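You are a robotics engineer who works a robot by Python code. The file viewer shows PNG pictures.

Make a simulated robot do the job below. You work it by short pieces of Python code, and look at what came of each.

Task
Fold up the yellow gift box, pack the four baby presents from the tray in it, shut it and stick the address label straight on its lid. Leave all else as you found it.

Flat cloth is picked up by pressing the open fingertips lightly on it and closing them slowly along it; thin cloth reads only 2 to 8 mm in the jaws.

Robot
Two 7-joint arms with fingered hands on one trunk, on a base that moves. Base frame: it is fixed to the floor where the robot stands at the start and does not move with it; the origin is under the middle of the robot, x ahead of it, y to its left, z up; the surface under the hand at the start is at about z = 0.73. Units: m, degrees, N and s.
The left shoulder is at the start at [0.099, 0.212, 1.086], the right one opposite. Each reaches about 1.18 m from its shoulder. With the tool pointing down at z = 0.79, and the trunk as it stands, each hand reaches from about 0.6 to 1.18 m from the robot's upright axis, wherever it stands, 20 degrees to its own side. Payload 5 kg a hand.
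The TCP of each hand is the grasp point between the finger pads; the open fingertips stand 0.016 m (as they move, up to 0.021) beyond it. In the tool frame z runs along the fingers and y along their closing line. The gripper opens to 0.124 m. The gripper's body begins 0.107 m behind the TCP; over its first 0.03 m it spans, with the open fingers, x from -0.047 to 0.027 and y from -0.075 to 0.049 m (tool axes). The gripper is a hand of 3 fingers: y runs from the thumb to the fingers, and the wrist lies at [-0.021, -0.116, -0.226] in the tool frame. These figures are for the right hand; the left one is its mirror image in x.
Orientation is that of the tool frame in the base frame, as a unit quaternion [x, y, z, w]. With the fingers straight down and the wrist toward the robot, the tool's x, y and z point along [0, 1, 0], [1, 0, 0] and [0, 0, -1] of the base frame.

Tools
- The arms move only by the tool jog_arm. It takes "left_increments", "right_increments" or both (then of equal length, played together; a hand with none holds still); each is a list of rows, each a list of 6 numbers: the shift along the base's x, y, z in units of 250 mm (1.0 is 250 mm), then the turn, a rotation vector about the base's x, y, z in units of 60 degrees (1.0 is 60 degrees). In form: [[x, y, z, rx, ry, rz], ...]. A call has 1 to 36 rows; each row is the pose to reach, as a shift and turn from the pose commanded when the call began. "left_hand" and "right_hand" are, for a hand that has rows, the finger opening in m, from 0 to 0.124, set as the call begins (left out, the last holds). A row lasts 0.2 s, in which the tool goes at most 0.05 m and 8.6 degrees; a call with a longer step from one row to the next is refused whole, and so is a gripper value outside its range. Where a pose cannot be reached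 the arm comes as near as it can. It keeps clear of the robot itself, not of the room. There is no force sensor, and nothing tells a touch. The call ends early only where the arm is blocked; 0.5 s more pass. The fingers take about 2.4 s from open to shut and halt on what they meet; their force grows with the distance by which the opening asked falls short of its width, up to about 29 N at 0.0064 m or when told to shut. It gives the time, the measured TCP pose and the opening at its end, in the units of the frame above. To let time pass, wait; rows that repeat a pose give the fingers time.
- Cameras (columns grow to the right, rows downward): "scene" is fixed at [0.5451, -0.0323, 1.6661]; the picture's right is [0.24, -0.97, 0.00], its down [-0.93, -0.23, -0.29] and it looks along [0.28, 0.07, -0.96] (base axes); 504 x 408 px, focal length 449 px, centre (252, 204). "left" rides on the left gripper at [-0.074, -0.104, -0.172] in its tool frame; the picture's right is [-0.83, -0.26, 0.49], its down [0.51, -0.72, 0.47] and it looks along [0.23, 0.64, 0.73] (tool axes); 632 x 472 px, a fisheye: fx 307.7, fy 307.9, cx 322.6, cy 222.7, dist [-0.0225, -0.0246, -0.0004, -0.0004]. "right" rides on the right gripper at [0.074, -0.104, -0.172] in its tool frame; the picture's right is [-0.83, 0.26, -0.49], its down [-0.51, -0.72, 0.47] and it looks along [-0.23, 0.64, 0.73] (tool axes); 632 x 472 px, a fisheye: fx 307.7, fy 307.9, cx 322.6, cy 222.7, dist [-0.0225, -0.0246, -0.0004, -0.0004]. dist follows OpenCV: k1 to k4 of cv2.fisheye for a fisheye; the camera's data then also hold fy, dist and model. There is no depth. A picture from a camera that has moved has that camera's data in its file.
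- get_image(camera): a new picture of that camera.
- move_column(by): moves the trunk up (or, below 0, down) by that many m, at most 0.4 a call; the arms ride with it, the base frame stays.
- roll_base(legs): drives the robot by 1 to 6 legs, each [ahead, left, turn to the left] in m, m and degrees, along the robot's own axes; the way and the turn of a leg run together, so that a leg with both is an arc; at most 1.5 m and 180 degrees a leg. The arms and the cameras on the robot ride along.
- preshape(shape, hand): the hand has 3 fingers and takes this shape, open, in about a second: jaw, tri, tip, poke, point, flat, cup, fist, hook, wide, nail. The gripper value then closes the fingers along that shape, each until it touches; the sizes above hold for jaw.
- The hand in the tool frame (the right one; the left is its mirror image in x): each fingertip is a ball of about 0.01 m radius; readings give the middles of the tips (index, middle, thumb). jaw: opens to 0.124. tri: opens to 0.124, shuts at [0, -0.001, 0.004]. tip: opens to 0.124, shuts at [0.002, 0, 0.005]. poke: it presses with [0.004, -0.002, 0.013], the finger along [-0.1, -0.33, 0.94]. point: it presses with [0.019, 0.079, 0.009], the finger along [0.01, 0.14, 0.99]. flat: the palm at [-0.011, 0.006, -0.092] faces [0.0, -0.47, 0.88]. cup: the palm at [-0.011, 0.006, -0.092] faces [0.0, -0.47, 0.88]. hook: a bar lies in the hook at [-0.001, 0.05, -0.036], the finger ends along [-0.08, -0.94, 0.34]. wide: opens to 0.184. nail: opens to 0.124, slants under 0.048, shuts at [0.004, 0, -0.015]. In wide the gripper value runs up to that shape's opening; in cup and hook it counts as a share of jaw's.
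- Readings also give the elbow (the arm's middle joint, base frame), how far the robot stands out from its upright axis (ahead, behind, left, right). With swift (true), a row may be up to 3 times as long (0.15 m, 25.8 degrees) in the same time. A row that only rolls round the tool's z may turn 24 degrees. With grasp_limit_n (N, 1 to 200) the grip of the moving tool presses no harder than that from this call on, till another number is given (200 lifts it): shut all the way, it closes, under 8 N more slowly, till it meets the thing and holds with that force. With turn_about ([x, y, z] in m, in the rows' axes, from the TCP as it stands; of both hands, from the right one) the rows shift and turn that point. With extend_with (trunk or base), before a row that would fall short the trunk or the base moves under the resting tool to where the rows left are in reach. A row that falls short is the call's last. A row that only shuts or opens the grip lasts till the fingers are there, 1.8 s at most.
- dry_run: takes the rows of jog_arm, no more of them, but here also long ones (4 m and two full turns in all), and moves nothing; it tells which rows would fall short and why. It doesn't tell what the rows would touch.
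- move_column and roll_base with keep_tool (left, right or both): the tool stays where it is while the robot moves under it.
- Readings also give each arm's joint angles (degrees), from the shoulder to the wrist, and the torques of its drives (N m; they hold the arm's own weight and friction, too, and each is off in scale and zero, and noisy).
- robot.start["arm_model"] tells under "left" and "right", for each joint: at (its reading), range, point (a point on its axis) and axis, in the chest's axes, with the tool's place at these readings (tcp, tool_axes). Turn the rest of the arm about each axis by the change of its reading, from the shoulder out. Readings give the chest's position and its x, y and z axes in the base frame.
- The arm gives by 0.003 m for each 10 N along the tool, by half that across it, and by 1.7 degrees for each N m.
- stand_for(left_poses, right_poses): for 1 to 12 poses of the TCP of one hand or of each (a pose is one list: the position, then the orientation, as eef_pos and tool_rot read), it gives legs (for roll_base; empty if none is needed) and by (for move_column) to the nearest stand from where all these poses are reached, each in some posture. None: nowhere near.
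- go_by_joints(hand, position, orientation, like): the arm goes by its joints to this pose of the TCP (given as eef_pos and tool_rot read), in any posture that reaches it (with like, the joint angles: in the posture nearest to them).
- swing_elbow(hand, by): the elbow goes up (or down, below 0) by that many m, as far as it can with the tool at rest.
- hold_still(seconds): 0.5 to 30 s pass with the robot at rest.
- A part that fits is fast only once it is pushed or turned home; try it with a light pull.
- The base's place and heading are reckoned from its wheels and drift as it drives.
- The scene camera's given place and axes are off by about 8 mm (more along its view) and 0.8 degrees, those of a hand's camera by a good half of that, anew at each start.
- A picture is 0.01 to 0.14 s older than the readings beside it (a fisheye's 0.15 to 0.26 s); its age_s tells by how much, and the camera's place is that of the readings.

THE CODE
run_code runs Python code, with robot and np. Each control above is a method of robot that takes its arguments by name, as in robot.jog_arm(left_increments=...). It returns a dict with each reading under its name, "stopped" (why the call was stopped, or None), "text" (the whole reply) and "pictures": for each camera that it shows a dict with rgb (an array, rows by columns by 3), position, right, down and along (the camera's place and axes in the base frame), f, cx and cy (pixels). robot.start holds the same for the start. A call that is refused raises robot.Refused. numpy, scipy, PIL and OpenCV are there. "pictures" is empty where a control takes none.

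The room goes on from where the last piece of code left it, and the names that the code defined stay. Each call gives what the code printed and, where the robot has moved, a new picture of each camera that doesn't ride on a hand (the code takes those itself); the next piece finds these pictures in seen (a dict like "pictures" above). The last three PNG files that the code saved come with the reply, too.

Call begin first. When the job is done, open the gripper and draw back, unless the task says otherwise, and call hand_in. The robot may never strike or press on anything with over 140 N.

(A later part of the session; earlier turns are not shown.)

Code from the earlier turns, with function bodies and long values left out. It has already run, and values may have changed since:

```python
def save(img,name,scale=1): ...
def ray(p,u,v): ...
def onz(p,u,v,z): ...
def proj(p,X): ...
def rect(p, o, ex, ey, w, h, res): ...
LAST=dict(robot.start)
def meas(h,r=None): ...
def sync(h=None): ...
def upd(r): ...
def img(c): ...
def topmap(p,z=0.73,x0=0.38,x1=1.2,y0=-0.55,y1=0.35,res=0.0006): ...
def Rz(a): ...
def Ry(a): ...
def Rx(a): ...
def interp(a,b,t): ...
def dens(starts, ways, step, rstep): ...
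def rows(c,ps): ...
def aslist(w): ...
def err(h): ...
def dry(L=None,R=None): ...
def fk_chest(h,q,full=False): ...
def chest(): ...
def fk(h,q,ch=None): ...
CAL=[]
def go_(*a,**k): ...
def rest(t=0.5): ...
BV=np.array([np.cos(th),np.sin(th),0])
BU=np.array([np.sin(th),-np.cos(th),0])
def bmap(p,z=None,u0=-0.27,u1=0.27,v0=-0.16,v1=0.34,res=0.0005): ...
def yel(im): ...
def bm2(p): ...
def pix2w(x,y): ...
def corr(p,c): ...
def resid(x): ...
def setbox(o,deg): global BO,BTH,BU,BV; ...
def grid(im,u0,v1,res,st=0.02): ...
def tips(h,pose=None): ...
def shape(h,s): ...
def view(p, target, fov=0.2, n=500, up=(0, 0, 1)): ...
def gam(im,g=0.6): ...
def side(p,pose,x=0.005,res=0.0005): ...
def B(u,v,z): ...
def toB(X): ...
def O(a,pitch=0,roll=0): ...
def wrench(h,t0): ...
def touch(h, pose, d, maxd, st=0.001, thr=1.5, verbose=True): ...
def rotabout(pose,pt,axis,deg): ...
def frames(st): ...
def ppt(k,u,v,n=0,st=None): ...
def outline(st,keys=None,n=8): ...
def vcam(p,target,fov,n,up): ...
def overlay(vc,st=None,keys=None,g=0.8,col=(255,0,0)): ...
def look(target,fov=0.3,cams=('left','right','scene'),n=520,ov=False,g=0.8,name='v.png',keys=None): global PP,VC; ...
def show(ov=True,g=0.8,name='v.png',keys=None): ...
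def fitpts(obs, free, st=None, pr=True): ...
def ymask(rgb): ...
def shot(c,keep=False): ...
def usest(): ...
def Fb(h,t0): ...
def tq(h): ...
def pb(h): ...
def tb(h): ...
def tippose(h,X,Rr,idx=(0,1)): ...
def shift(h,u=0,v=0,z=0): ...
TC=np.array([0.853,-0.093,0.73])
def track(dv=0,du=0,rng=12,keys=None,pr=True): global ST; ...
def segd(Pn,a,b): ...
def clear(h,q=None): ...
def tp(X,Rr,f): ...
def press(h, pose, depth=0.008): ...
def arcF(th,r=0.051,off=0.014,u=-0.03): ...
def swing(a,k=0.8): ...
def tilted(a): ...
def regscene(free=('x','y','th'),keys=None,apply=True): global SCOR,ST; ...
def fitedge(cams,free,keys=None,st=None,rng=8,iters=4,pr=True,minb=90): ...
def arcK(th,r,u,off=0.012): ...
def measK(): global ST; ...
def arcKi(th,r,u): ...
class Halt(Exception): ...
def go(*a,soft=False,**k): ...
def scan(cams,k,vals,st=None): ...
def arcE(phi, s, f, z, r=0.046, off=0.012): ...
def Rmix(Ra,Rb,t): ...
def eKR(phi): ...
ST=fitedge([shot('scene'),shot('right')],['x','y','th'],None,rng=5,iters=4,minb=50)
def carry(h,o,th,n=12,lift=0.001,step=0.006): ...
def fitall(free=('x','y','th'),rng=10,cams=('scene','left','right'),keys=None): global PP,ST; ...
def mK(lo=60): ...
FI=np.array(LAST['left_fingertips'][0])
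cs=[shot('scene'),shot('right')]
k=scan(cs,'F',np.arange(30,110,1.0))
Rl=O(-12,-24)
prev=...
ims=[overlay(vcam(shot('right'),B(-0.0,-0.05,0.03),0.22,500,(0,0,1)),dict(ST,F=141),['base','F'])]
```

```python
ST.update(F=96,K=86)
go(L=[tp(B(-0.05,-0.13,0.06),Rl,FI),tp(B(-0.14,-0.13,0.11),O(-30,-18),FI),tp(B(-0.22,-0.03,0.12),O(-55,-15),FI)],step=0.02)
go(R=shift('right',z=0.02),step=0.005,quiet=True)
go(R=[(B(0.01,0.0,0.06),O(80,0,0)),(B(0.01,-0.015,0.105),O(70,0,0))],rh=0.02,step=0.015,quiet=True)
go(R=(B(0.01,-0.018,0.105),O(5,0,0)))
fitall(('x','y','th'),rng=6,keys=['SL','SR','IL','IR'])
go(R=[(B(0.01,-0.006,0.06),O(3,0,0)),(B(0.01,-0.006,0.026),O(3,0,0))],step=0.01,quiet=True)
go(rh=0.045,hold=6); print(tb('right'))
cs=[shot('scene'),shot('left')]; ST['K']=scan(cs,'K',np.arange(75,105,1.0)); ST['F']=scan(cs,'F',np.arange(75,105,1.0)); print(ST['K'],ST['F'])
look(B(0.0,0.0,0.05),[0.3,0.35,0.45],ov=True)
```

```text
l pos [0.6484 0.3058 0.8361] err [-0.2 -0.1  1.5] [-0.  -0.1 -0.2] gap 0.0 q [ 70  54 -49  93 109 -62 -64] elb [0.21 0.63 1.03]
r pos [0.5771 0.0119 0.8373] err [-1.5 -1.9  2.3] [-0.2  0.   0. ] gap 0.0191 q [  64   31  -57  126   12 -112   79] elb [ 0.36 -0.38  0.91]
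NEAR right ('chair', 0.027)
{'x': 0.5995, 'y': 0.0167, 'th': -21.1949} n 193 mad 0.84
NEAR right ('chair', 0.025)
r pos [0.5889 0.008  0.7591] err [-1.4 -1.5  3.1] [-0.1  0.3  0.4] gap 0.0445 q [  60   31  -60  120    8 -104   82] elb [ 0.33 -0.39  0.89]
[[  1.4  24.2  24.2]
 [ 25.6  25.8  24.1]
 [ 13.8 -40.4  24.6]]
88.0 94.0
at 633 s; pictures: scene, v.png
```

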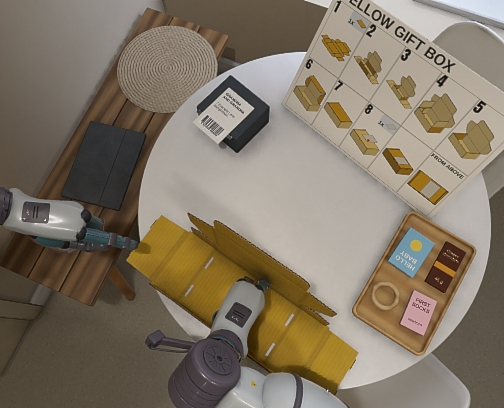

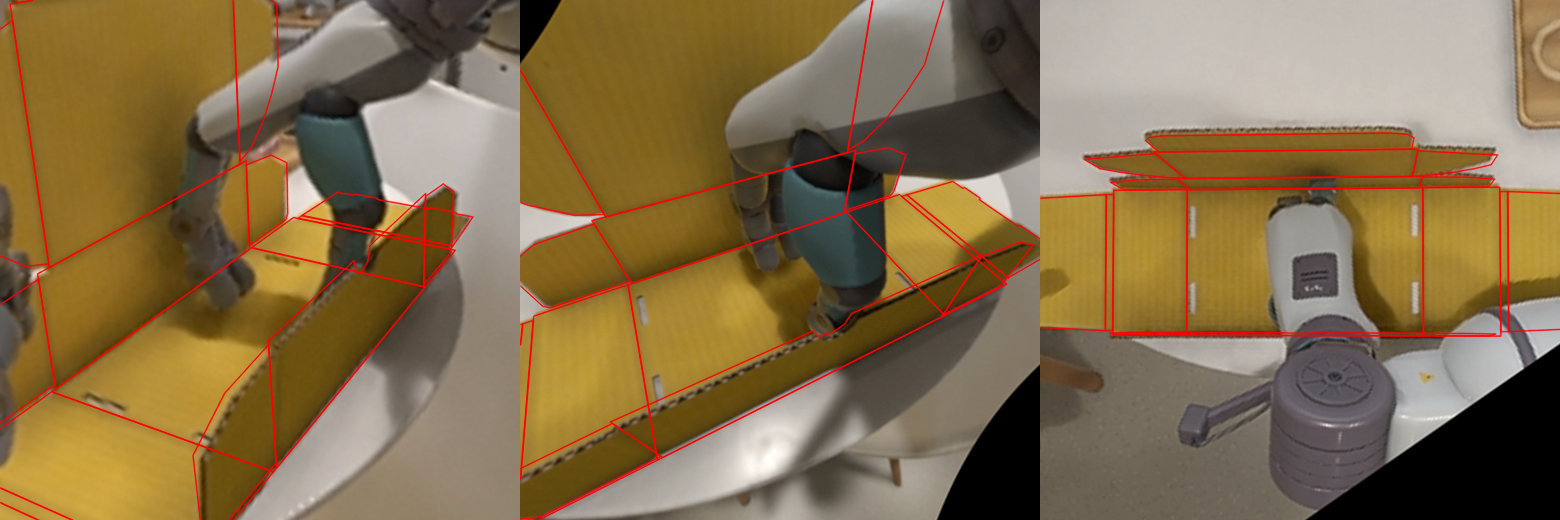

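```python
r=upd(robot.swing_elbow(hand='right',by=0.10)); print(LAST['right_elbow'],clear('right'),err('right'))
def onu(c,px,u):
    d=ray(c,*px); t=(u-toB(c['position'])[0])/(d@BU); return (toB(c['position']+t*d)*1000).round(1)
look(B(0.01,0.0,0.06),[0.18,0.2],cams=('left','scene'),n=700,g=0.6)
```

```text
[0.4038, -0.4128, 0.987] ('chair', 0.104) (array([-1.9742, -0.6498,  3.1   ]), array([ 0.    ,  0.    , -0.1969]))
at 635 s; pictures: scene, v.png
```

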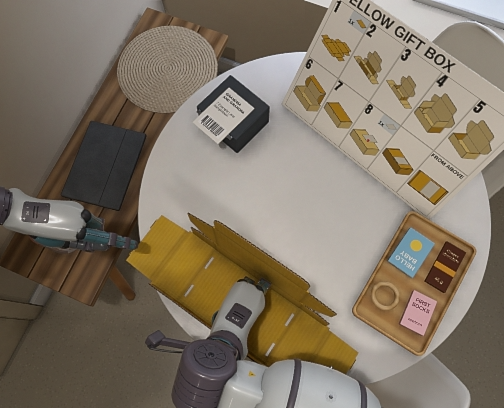

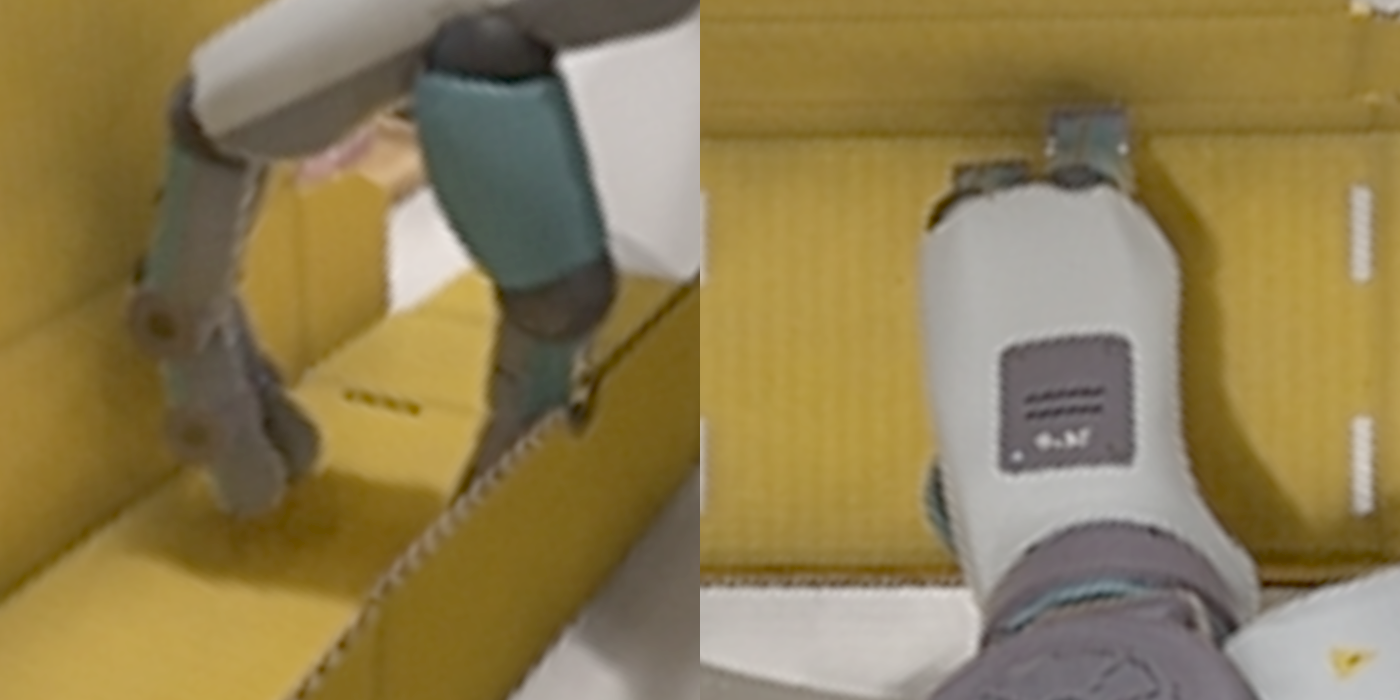

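```python
tr=press('right',(B(0.01,-0.007,0.0195),O(3,0,0)),0.014)
FI=np.array(LAST['left_fingertips'][0]); RL=O(-72,-12,0)
def eKL(phi): return tp(arcE(phi,-1,1,0.024,0.051-0.003*np.clip(phi/90,0,1)),RL,FI)
print(dry(L=[tp(B(-0.20,0.095,0.06),RL,FI)]+[eKL(a) for a in range(-15,141,20)]))
go(L=[tp(B(-0.22,0.03,0.10),RL,FI),tp(B(-0.20,0.095,0.06),RL,FI),tp(B(-0.165,0.095,0.026),RL,FI),eKL(-12)],step=0.015)
def guarded(h,poses,lim=4.5,step=0.005,n=2,**kw):
    k='L' if h=='left' else 'R'; e0=err(h)[0]; f0=np.array(LAST[h+'_fingertips']); mx=0
    for i in range(0,len(poses),n):
        go(**{k:poses[i:i+n]},step=step,quiet=True,**kw)
        e=np.linalg.norm(err(h)[0]-e0); df=np.abs(np.array(LAST[h+'_fingertips'])[0]-f0[0]).max()*1000; mx=max(mx,e)
        if e>lim or df>6:
            print('GUARD at',min(i+n,len(poses)),'of',len(poses),'err',(err(h)[0]-e0).round(1),'df',round(df,1)); return False
    print('ok max err %.1f'%mx); return True
ims=[]; prev=-12
for ph in [15,35]:
    ok=guarded('left',[eKL(a) for a in np.linspace(prev,ph,5)[1:]]); prev=ph
    ims.append(overlay(vcam(shot('scene'),B(-0.11,0.04,0.04),0.2,390,BV),dict(ST,eKL=ph),['K','eKL']))
    ims.append(overlay(vcam(shot('right'),B(-0.11,0.04,0.04),0.2,390,(0,0,1)),dict(ST,eKL=ph),['K','eKL']))
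    if not ok: break
save(np.hstack(ims),'v.png')
```

```text
press right [ 1.8  1.2 20.7] lag [-1.  -1.2 13.2] tips [[2.5, 23.1, 13.9], [25.3, 24.9, 13.6], [13.6, -41.9, 15.1]]
every row is in reach
left fingertips at the last pose, as now bent (base frame): [[0.65, 0.091, 0.754], [0.688, 0.188, 0.805], [0.649, 0.138, 0.778]]
l pos [0.7593 0.2011 0.739 ] err [-1.3 -0.5  1.2] [0.1 0.  0.3] gap 0.0 q [ 80  28 -56  60 104 -75 -83] elb [0.37 0.47 0.99]
ok max err 2.3
ok max err 1.8
at 645 s; pictures: scene, v.png
```

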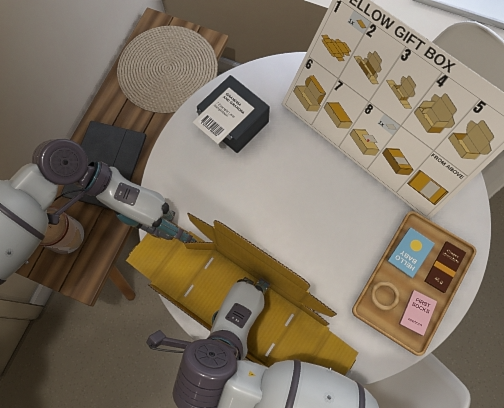

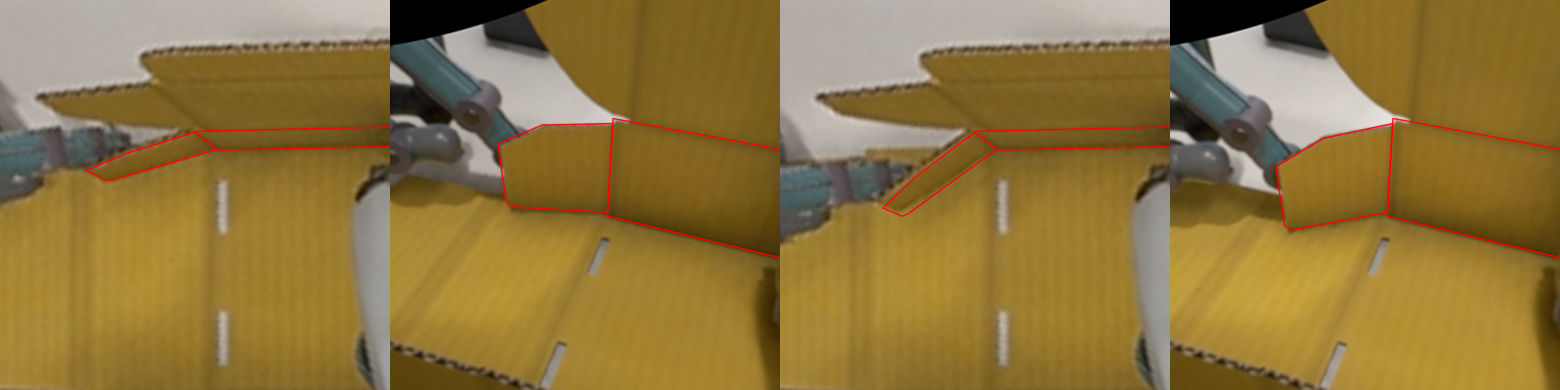

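```python
def eKL(phi): return tp(arcE(phi,-1,1,0.024,0.051-0.006*np.clip((phi-35)/55,0,1),0.012+0.002*np.clip((phi-35)/55,0,1)),RL,FI)
ims=[]
for ph in [90,122]:
    ok=guarded('left',[eKL(a) for a in np.linspace(prev,ph,9)[1:]]); prev=ph
    ims.append(overlay(vcam(shot('scene'),B(-0.09,0.04,0.04),0.2,390,BV),dict(ST,eKL=ph),['K','eKL']))
    ims.append(overlay(vcam(shot('right'),B(-0.09,0.04,0.04),0.2,390,(0,0,1)),dict(ST,eKL=ph),['K','eKL']))
    if not ok: break
save(np.hstack(ims),'v.png')
```

```text
ok max err 2.4
ok max err 2.1
at 654 s; pictures: scene, v.png
```

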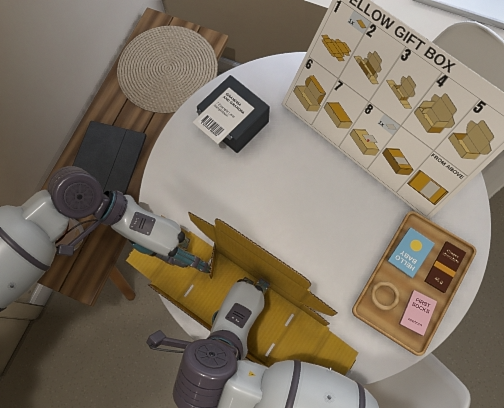

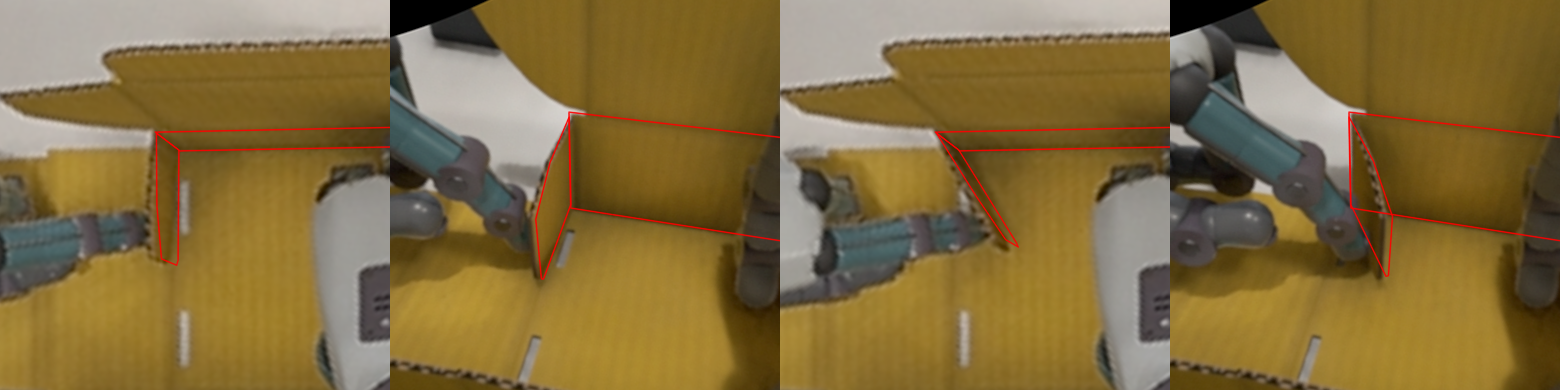

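```python
ims=[]
ok=guarded('left',[eKL(a) for a in np.linspace(122,143,5)[1:]])
ims.append(overlay(vcam(shot('scene'),B(-0.09,0.04,0.04),0.2,390,BV),dict(ST,eKL=138),['K','eKL']))
ims.append(overlay(vcam(shot('right'),B(-0.09,0.04,0.04),0.2,390,(0,0,1)),dict(ST,eKL=138),['K','eKL']))
go(L=[eKL(a) for a in np.linspace(143,65,10)[1:]],step=0.006,quiet=True)
ims.append(overlay(vcam(shot('scene'),B(-0.09,0.04,0.04),0.2,390,BV),dict(ST,eKL=90),['K','eKL']))
ims.append(overlay(vcam(shot('right'),B(-0.09,0.04,0.04),0.2,390,(0,0,1)),dict(ST,eKL=90),['K','eKL']))
save(np.hstack(ims),'v.png')
```

```text
ok max err 0.9
at 660 s; pictures: scene, v.png
```

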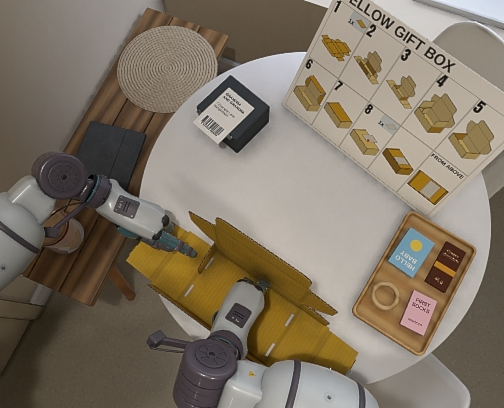

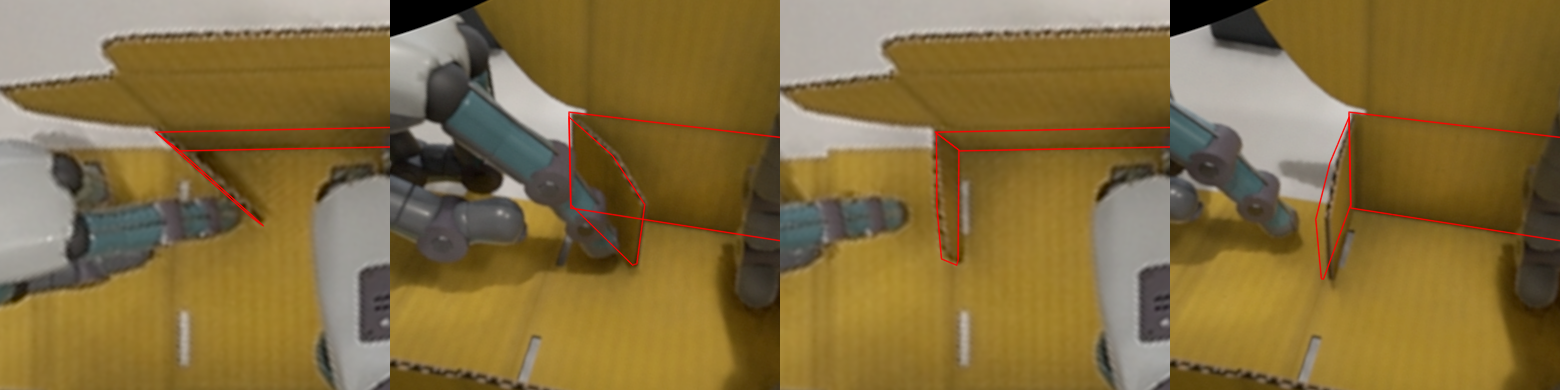

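```python
ST['eKL']=92
RL=O(-82,-12,0)
def ear(phi,s,f,Rr,Fi): return tp(arcE(phi,s,f,0.024,0.051-0.006*np.clip((phi-35)/55,0,1),0.012+0.002*np.clip((phi-35)/55,0,1)),Rr,Fi)
def earpics(name,ph,cam,c):
    return [overlay(vcam(shot('scene'),c,0.2,390,BV),dict(ST,**{name:ph}),[name[1],name]),overlay(vcam(shot(cam),c,0.2,390,(0,0,1)),dict(ST,**{name:ph}),[name[1],name])]
go(L=[tp(B(-0.20,0.0,0.05),RL,FI),tp(B(-0.205,-0.095,0.05),RL,FI),tp(B(-0.165,-0.097,0.026),RL,FI),ear(-12,-1,-1,RL,FI)],step=0.015)
ims=[]; prev=-12
for ph in [20,60]:
    ok=guarded('left',[ear(a,-1,-1,RL,FI) for a in np.linspace(prev,ph,7)[1:]]); prev=ph
    ims+=earpics('eFL',ph,'right',B(-0.11,-0.04,0.04))
    if not ok: break
save(np.hstack(ims),'v.png')
```

```text
l pos [0.6078 0.2611 0.7387] err [ 1.1 -0.   0.9] [-0.  -0.1  0.2] gap 0.0 q [ 71  45 -56  85 109 -77 -85] elb [0.26 0.58 0.99]
ok max err 1.9
ok max err 1.9
at 670 s; pictures: scene, v.png
```

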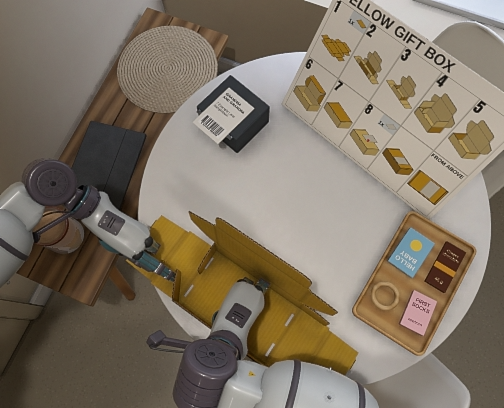

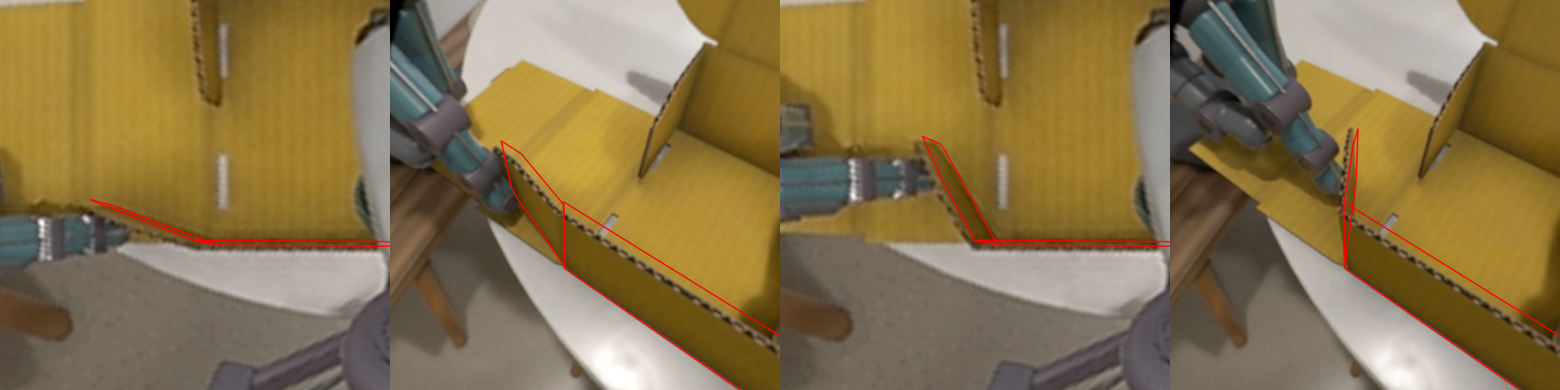

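```python
ST['F']=90
ok=guarded('left',[ear(a,-1,-1,RL,FI) for a in np.linspace(60,143,15)[1:]])
ims=earpics('eFL',138,'right',B(-0.09,-0.03,0.04))
if ok:
    go(L=[ear(a,-1,-1,RL,FI) for a in np.linspace(143,65,10)[1:]],step=0.006,quiet=True)
    go(L=shift('left',u=-0.03,z=0.02),step=0.01,quiet=True)
    ims+=earpics('eFL',90,'right',B(-0.09,-0.03,0.04))
save(np.hstack(ims),'v.png')
```

```text
ok max err 1.7
at 681 s; pictures: scene, v.png
```

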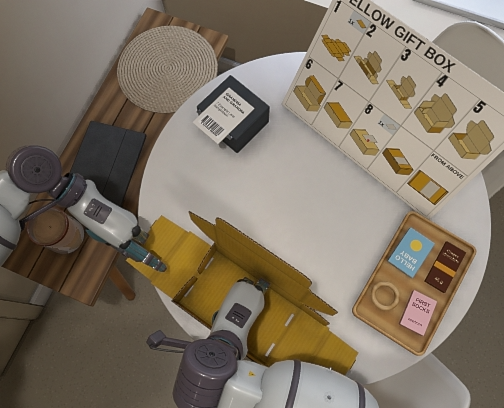

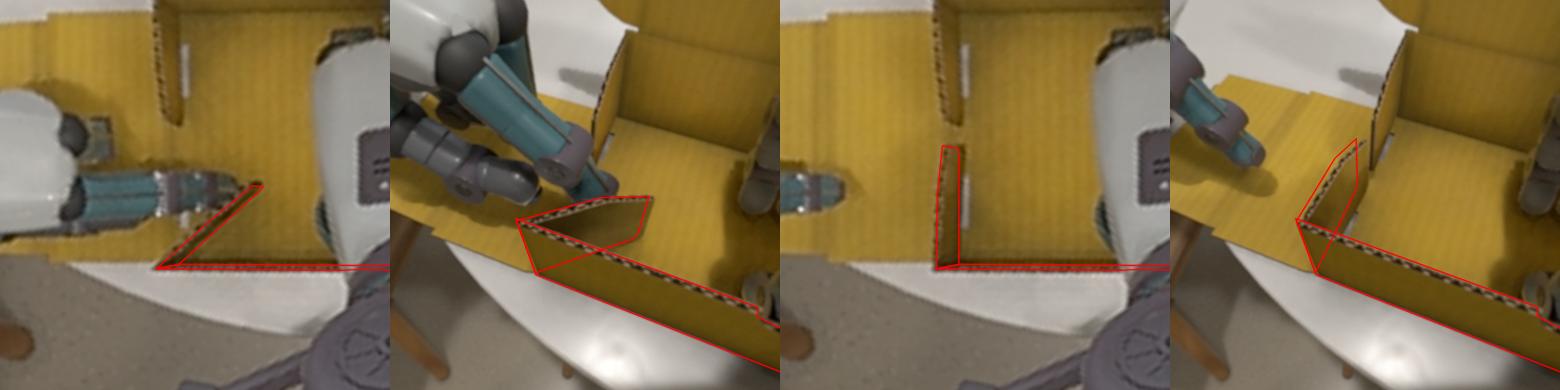

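```python
ST['eFL']=92
go(L=[tp(B(-0.22,-0.03,0.12),RL,FI),(B(-0.26,-0.03,0.15),O(-50,0,0))],quiet=True)
shape('left','jaw')
go(R=shift('right',z=0.018),step=0.005,quiet=True)
go(rh=0.02,hold=4,quiet=True)
go(R=[shift('right',z=0.085,v=-0.008),(B(0.15,-0.01,0.13),O(50,0,0)),(B(0.27,0.03,0.13),O(85,-5,0))],step=0.02)
shape('right','point'); FR=np.array(LAST['right_fingertips'][0])
go(L=[(B(-0.12,-0.02,0.125),O(-20,0,0)),(B(-0.01,-0.015,0.11),O(-3,0,0))],lh=0.02); print(LAST['left_fingertips'])
fitall(('x','y','th'),rng=6,keys=['SL','SR','IL','IR'])
go(L=[(B(-0.01,-0.007,0.06),O(-3,0,0)),(B(-0.01,-0.007,0.028),O(-3,0,0))],step=0.01,quiet=True)
go(lh=0.043,hold=6,quiet=True)
tl=press('left',(B(-0.01,-0.007,0.0195),O(-3,0,0)),0.013)
RR=O(80,-6,0)
print(dry(R=[tp(B(0.20,0.095,0.07),RR,FR)]+[ear(a,1,1,RR,FR) for a in range(-15,141,20)]))
go(R=[tp(B(0.21,0.06,0.10),RR,FR),tp(B(0.19,0.097,0.06),RR,FR),tp(B(0.163,0.095,0.034),RR,FR)],step=0.015)
look(B(0.1,0.04,0.04),[0.3,0.3,0.5],ov=True)
```

```text
r pos [ 0.5283 -0.2479  0.8609] err [-1.5 -2.   0.9] [ 0.  -0.1  0. ] gap 0.0197 q [ 86  86 -80 125  97 -35 -32] elb [ 0.17 -0.66  1.21]
l pos [0.5881 0.0312 0.8395] err [-1.  -0.3 -0.5] [-0.2 -0.1  0.3] gap 0.0199 q [ 74  32 -65 121  32 -80  45] elb [0.32 0.49 0.96]
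[[-0.008, 0.0201, 0.0046], [0.0162, 0.0207, 0.005], [0.0, -0.0213, 0.0032]]
{'x': 0.6007, 'y': 0.0168, 'th': -21.1294} n 250 mad 0.39
press left [-3.  -1.7 23.9] lag [ 1.   0.2 12.7] tips [[-0.3, 24.5, 14.2], [-25.3, 26.0, 14.2], [-12.3, -39.4, 15.3]]
every row is in reach
right fingertips at the last pose, as now bent (base frame): [[0.586, -0.078, 0.754], [0.566, -0.175, 0.814], [0.56, -0.114, 0.783]]
r pos [ 0.6047 -0.248   0.7569] err [-1.  -0.2  3.1] [-0.5  0.   0.2] gap 0.0001 q [ 85  75 -86 110  96 -27 -33] elb [ 0.24 -0.63  1.16]
at 708 s; pictures: scene, v.png
```

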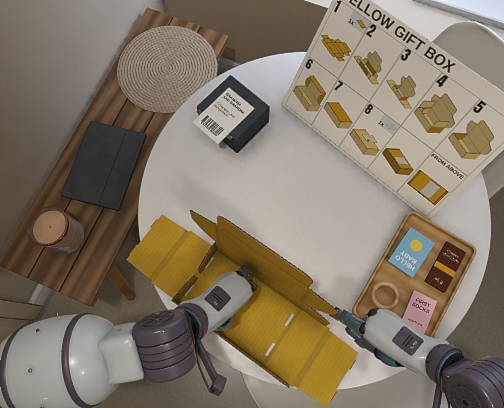

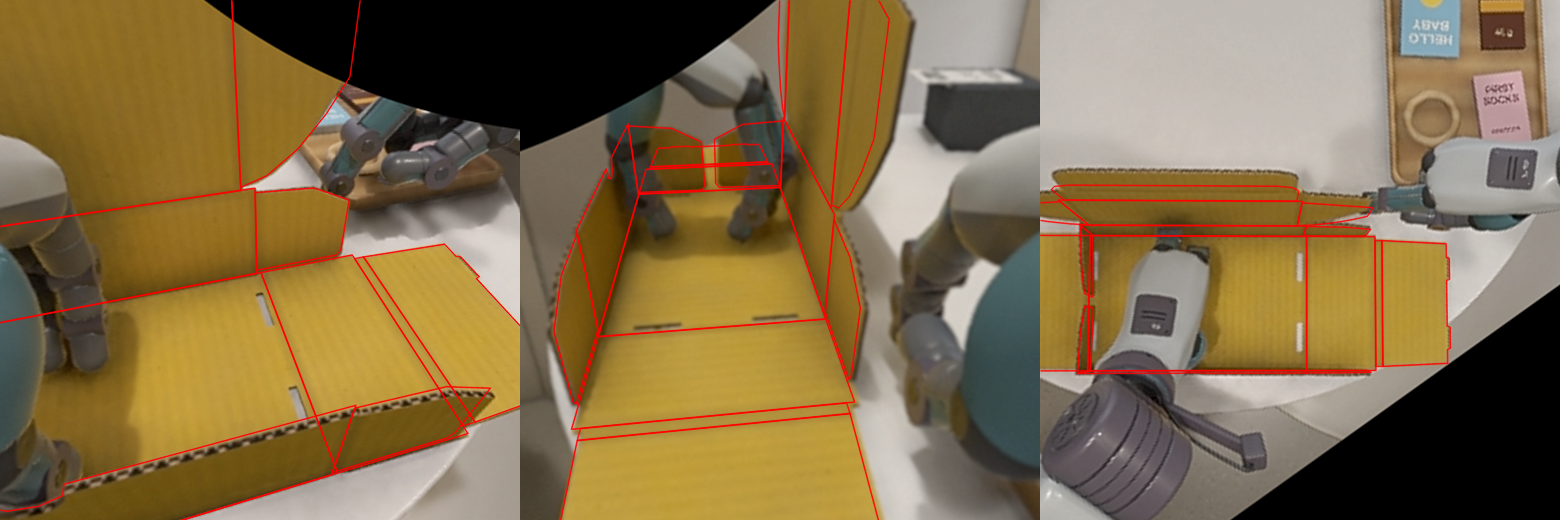

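```python
ST.update(K=87,lid=-2)
RR=O(78,-8,0)
go(R=ear(-14,1,1,RR,FR),step=0.006,quiet=True)
ims=[]; prev=-14
for ph in [30,100]:
    ok=guarded('right',[ear(a,1,1,RR,FR) for a in np.linspace(prev,ph,11)[1:]]); prev=ph
    ims+=earpics('eKR',ph,'left',B(0.11,0.04,0.04))
    if not ok: break
save(np.hstack(ims),'v.png')
```

```text
ok max err 2.1
ok max err 2.4
at 720 s; pictures: scene, v.png
```

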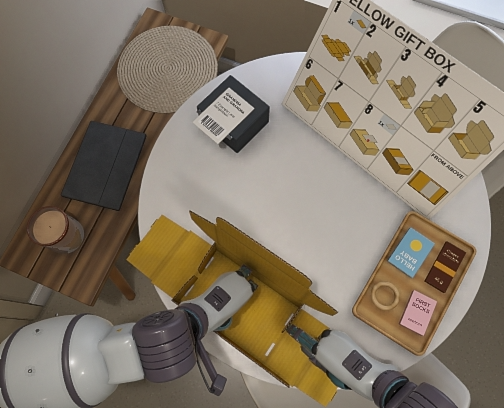

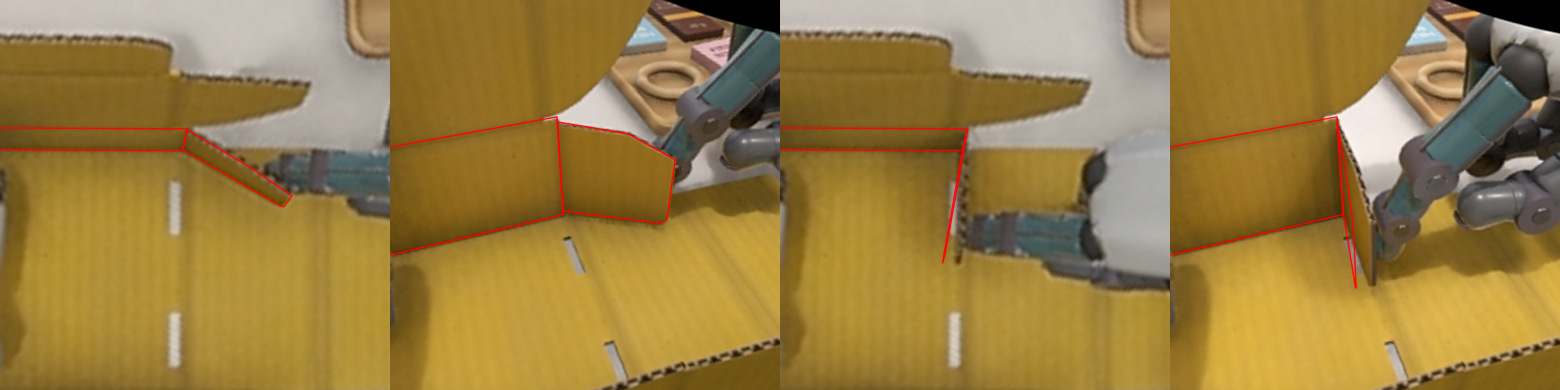

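```python
ok=guarded('right',[ear(a,1,1,RR,FR) for a in np.linspace(100,144,9)[1:]])
ims=earpics('eKR',138,'left',B(0.09,0.03,0.04))
if ok:
    go(R=[ear(a,1,1,RR,FR) for a in np.linspace(144,65,10)[1:]],step=0.006,quiet=True)
    ims+=earpics('eKR',90,'left',B(0.09,0.03,0.04))
save(np.hstack(ims),'v.png')
RR2=O(92,-6,0)
print(dry(R=[tp(B(0.20,0.0,0.05),RR2,FR),tp(B(0.205,-0.095,0.05),RR2,FR)]+[ear(a,1,-1,RR2,FR) for a in range(-15,141,20)]))
```

```text
ok max err 2.3
every row is in reach
right fingertips at the last pose, as now bent (base frame): [[0.545, -0.062, 0.754], [0.546, -0.162, 0.814], [0.527, -0.103, 0.783]]
at 727 s; pictures: scene, v.png
```

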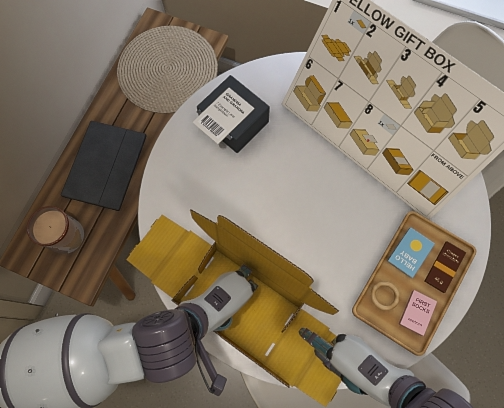

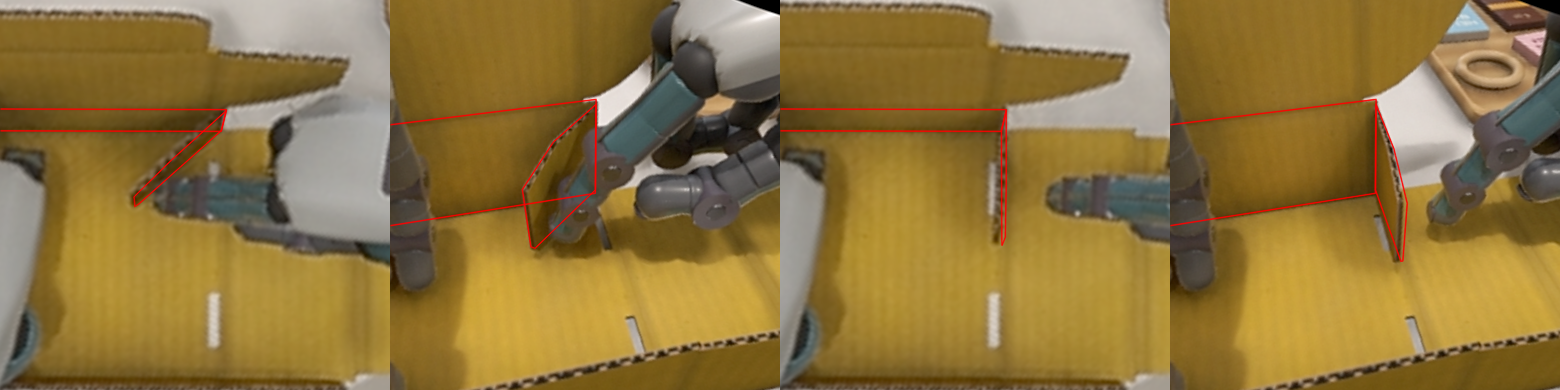

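```python
ST['eKR']=93
RR2=O(88,-7,0)
go(R=[tp(B(0.20,0.0,0.05),RR2,FR),tp(B(0.205,-0.095,0.05),RR2,FR)],step=0.015); print(clear('right'))
go(R=[tp(B(0.165,-0.097,0.026),RR2,FR),ear(-12,1,-1,RR2,FR)],step=0.01,quiet=True)
ims=[]; prev=-12
for ph in [35,143]:
    ok=guarded('right',[ear(a,1,-1,RR2,FR) for a in np.linspace(prev,ph,int((ph-prev)/6))[1:]]); prev=ph
    ims+=earpics('eFR',min(ph,138),'left',B(0.1,-0.04,0.04))
    if not ok: break
save(np.hstack(ims),'v.png')
```

```text
r pos [ 0.4234 -0.2223  0.7701] err [-1.1 -1.3  1.7] [-0.2 -0.3 -0. ] gap 0.0 q [ 74  88 -87 131  83 -20 -30] elb [ 0.15 -0.66  1.2 ]
('chair', 0.102)
ok max err 2.3
ok max err 2.0
at 745 s; pictures: scene, v.png
```

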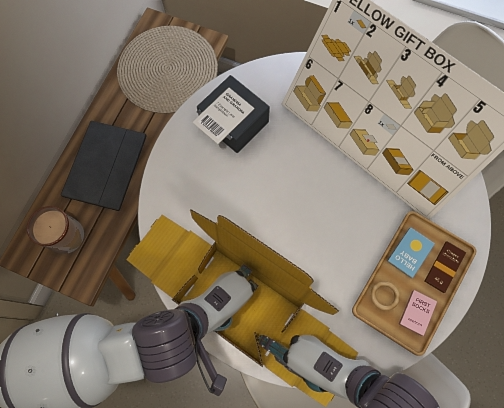

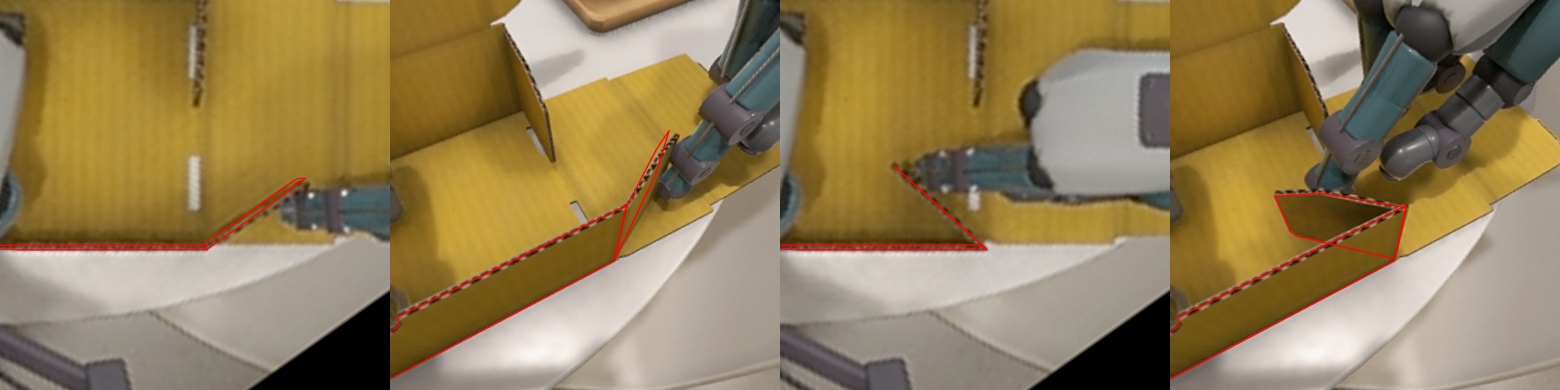

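```python
go(R=[ear(a,1,-1,RR2,FR) for a in np.linspace(143,65,10)[1:]],step=0.006,quiet=True)
go(R=[shift('right',u=0.03,z=0.03),tp(B(0.26,-0.04,0.07),RR2,FR)],step=0.015,quiet=True)
ST['eFR']=93
go(L=shift('left',z=0.017),step=0.005,quiet=True)
go(lh=0.034,hold=3,quiet=True)
go(L=(B(-0.045,-0.007,0.026),O(-3,0,0)),step=0.008,quiet=True)
go(lh=0.042,hold=4,quiet=True)
tl=press('left',(B(-0.045,-0.007,0.0195),O(-3,0,0)),0.013)
fitall(('x','y','th'),rng=5,keys=['SL','SR','IL','IR'])
print(toB(TC))
RS=O(92,-10,4)
go(R=tp(B(0.28,-0.045,0.03),RS,FR),step=0.015); print(clear('right'))
look(B(0.15,0.0,0.03),[0.35,0.4,0.6],ov=True)
p=PP['left']; save(p['rgb'],'l.png',1.5)
```

```text
press left [-2.  -2.2 25.1] lag [-0.5 -1.2 13.5] tips [[-33.3, 23.1, 14.8], [-57.4, 24.2, 14.9], [-45.7, -40.1, 16.3]]
{'x': 0.6012, 'y': 0.0164, 'th': -21.1934} n 244 mad 0.35
[0.011  0.2743 0.    ]
r pos [ 0.4482 -0.31    0.7485] err [-1.9 -1.   5.6] [-0.4  0.1  0.1] gap 0.1189 q [ 76  90 -89 116 132 -30 -81] elb [ 0.14 -0.66  1.21]
('chair', 0.064)
at 760 s; pictures: scene, v.png, l.png
```

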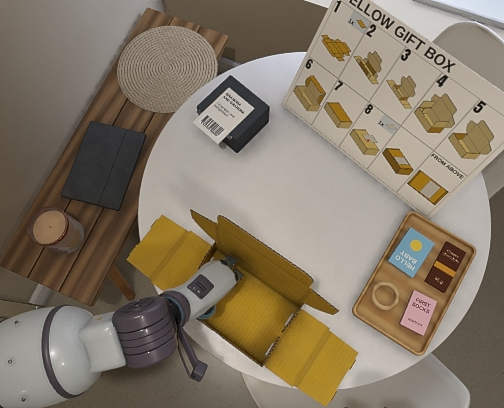

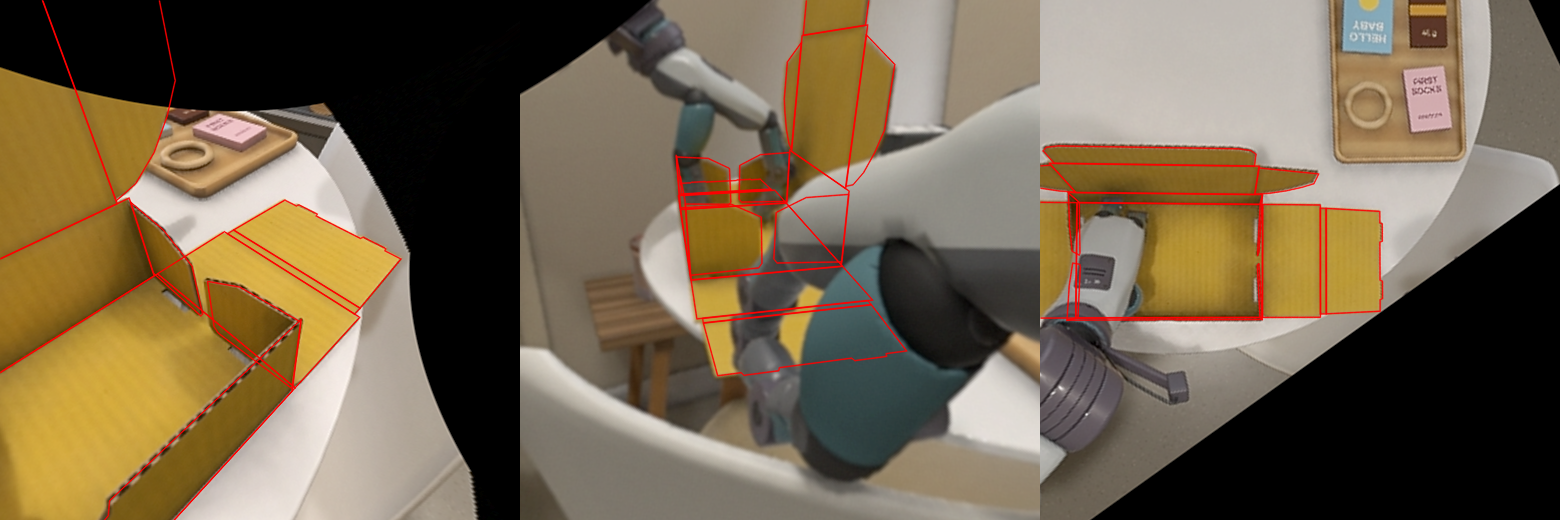

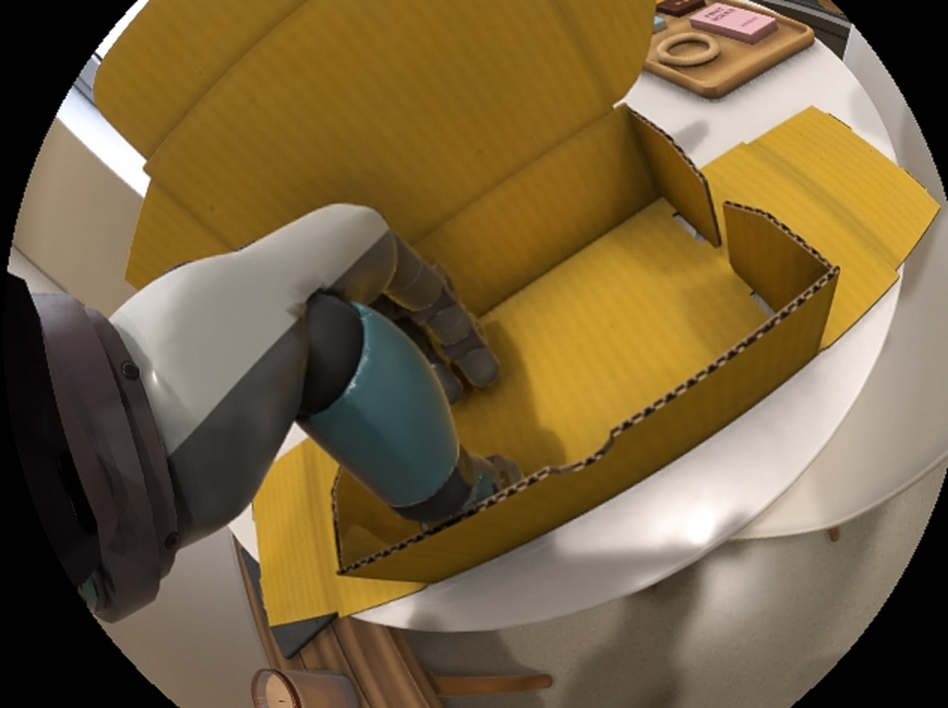

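```python
pa=PP['right']; ta=tq('right')
go(R=shift('right',z=0.03),step=0.008); print(Fb('right',ta))
pb_=shot('right')
go(R=tp(B(0.27,-0.02,0.13),O(92,10,4),FR),step=0.02)
pc=shot('right')
save(np.hstack([pa['rgb'],pb_['rgb'],pc['rgb']]),'v.png')
```

```text
r pos [ 0.4491 -0.3101  0.7751] err [-1.  -1.1  2.2] [-0.2 -0.3  0.1] gap 0.1189 q [ 77  92 -87 118 131 -31 -79] elb [ 0.13 -0.66  1.22]
[ 1.9  0.4 -7.3]
r pos [ 0.4759 -0.311   0.8722] err [-0.8 -1.2  1.3] [-0.1  0.   0.1] gap 0.1189 q [ 84  89 -74 125  98 -55 -34] elb [ 0.15 -0.66  1.22]
at 763 s; pictures: scene, v.png
```

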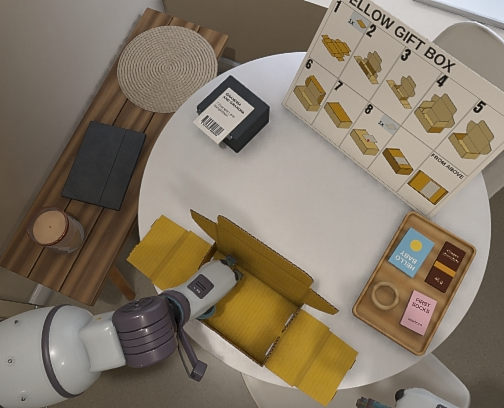

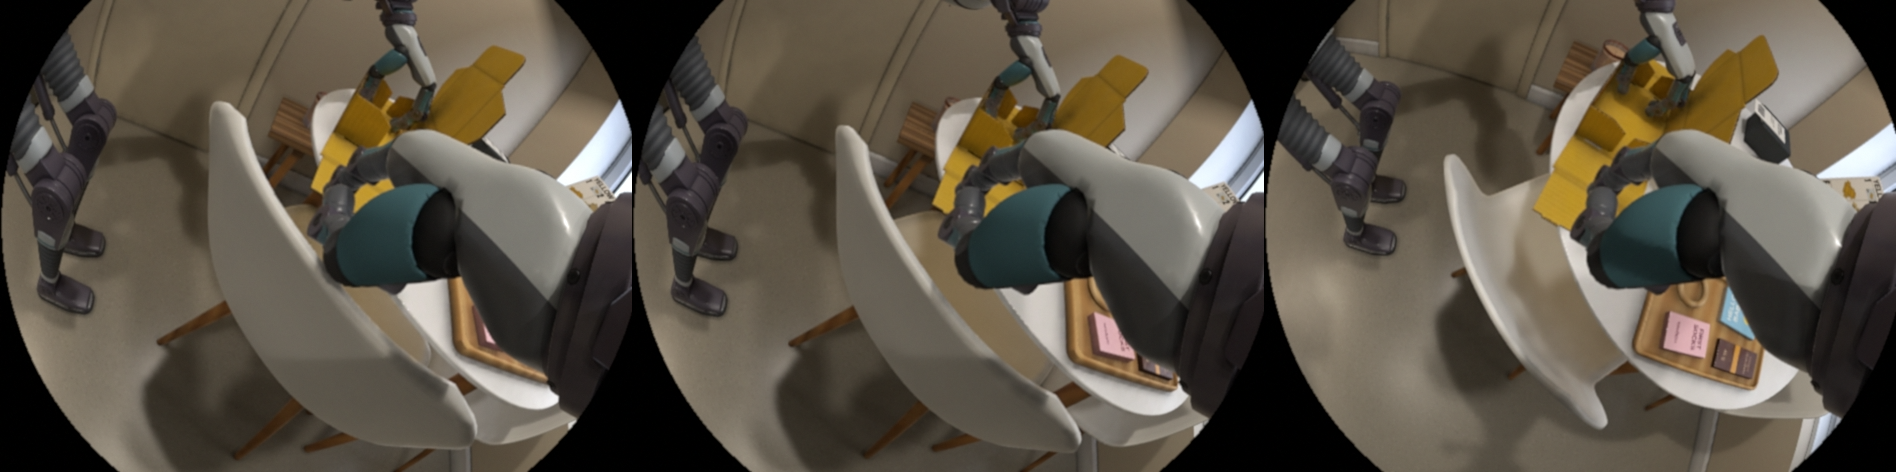

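```python
def tri(obs):
    A=np.zeros((3,3)); b=np.zeros(3)
    for c,px in obs:
        d=ray(c,*px); M_=np.eye(3)-np.outer(d,d); A+=M_; b+=M_@c['position']
    X=np.linalg.solve(A,b); return X,[round(float(np.linalg.norm(proj(c,X)-px)),1) for c,px in obs]
print(tri([(pa,(220,102)),(pb_,(845-632,126)),(pc,(1451-1264,156))]))
print(tri([(pa,(470,440)),(pb_,(1076-632,447)),(pc,(1602-1264,425))]))
# rim: point on the ray of picture c whose image lies on the rim curve of picture a
rimA=np.array([(240,118),(252,155),(275,195),(305,240),(340,285),(385,340),(430,380),(458,392)],float)
for px in [(1455-1264,200),(1470-1264,250),(1495-1264,310),(1525-1264,358),(1560-1264,385)]:
    zs=np.arange(0.70,0.86,0.002); X=np.array([onz(pc,*px,z) for z in zs]); q=proj(pa,X)
    cur=np.concatenate([np.linspace(rimA[i],rimA[i+1],30) for i in range(len(rimA)-1)])
    d=np.linalg.norm(q[:,None]-cur[None],axis=2).min(1); i=d.argmin(); print(X[i],d[i].round(1),toB(X[i]))
s=shot('scene'); a=CAL[5]['rgb'][330:408,220:504]; b=s['rgb'][330:408,220:504]
save(np.vstack([a,b]),'v.png',3)
```

```text
(array([ 0.3458, -0.1723,  0.7749]), [0.7, 0.6, 0.1])
(array([ 0.5392, -0.443 ,  0.7633]), [1.3, 1.3, 0.1])
[ 0.3658 -0.2337  0.796 ] 0.4 [ 0.3183 -0.1291  0.066 ]
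[ 0.3892 -0.2769  0.788 ] 1.0 [ 0.3501 -0.0917  0.058 ]
[ 0.4188 -0.3289  0.792 ] 0.6 [ 0.3879 -0.0452  0.062 ]
[ 0.4487 -0.369   0.792 ] 0.2 [ 0.4145 -0.0028  0.062 ]
[ 0.484  -0.3933  0.786 ] 0.1 [0.4244 0.0388 0.056 ]
at 763 s; pictures: v.png
```

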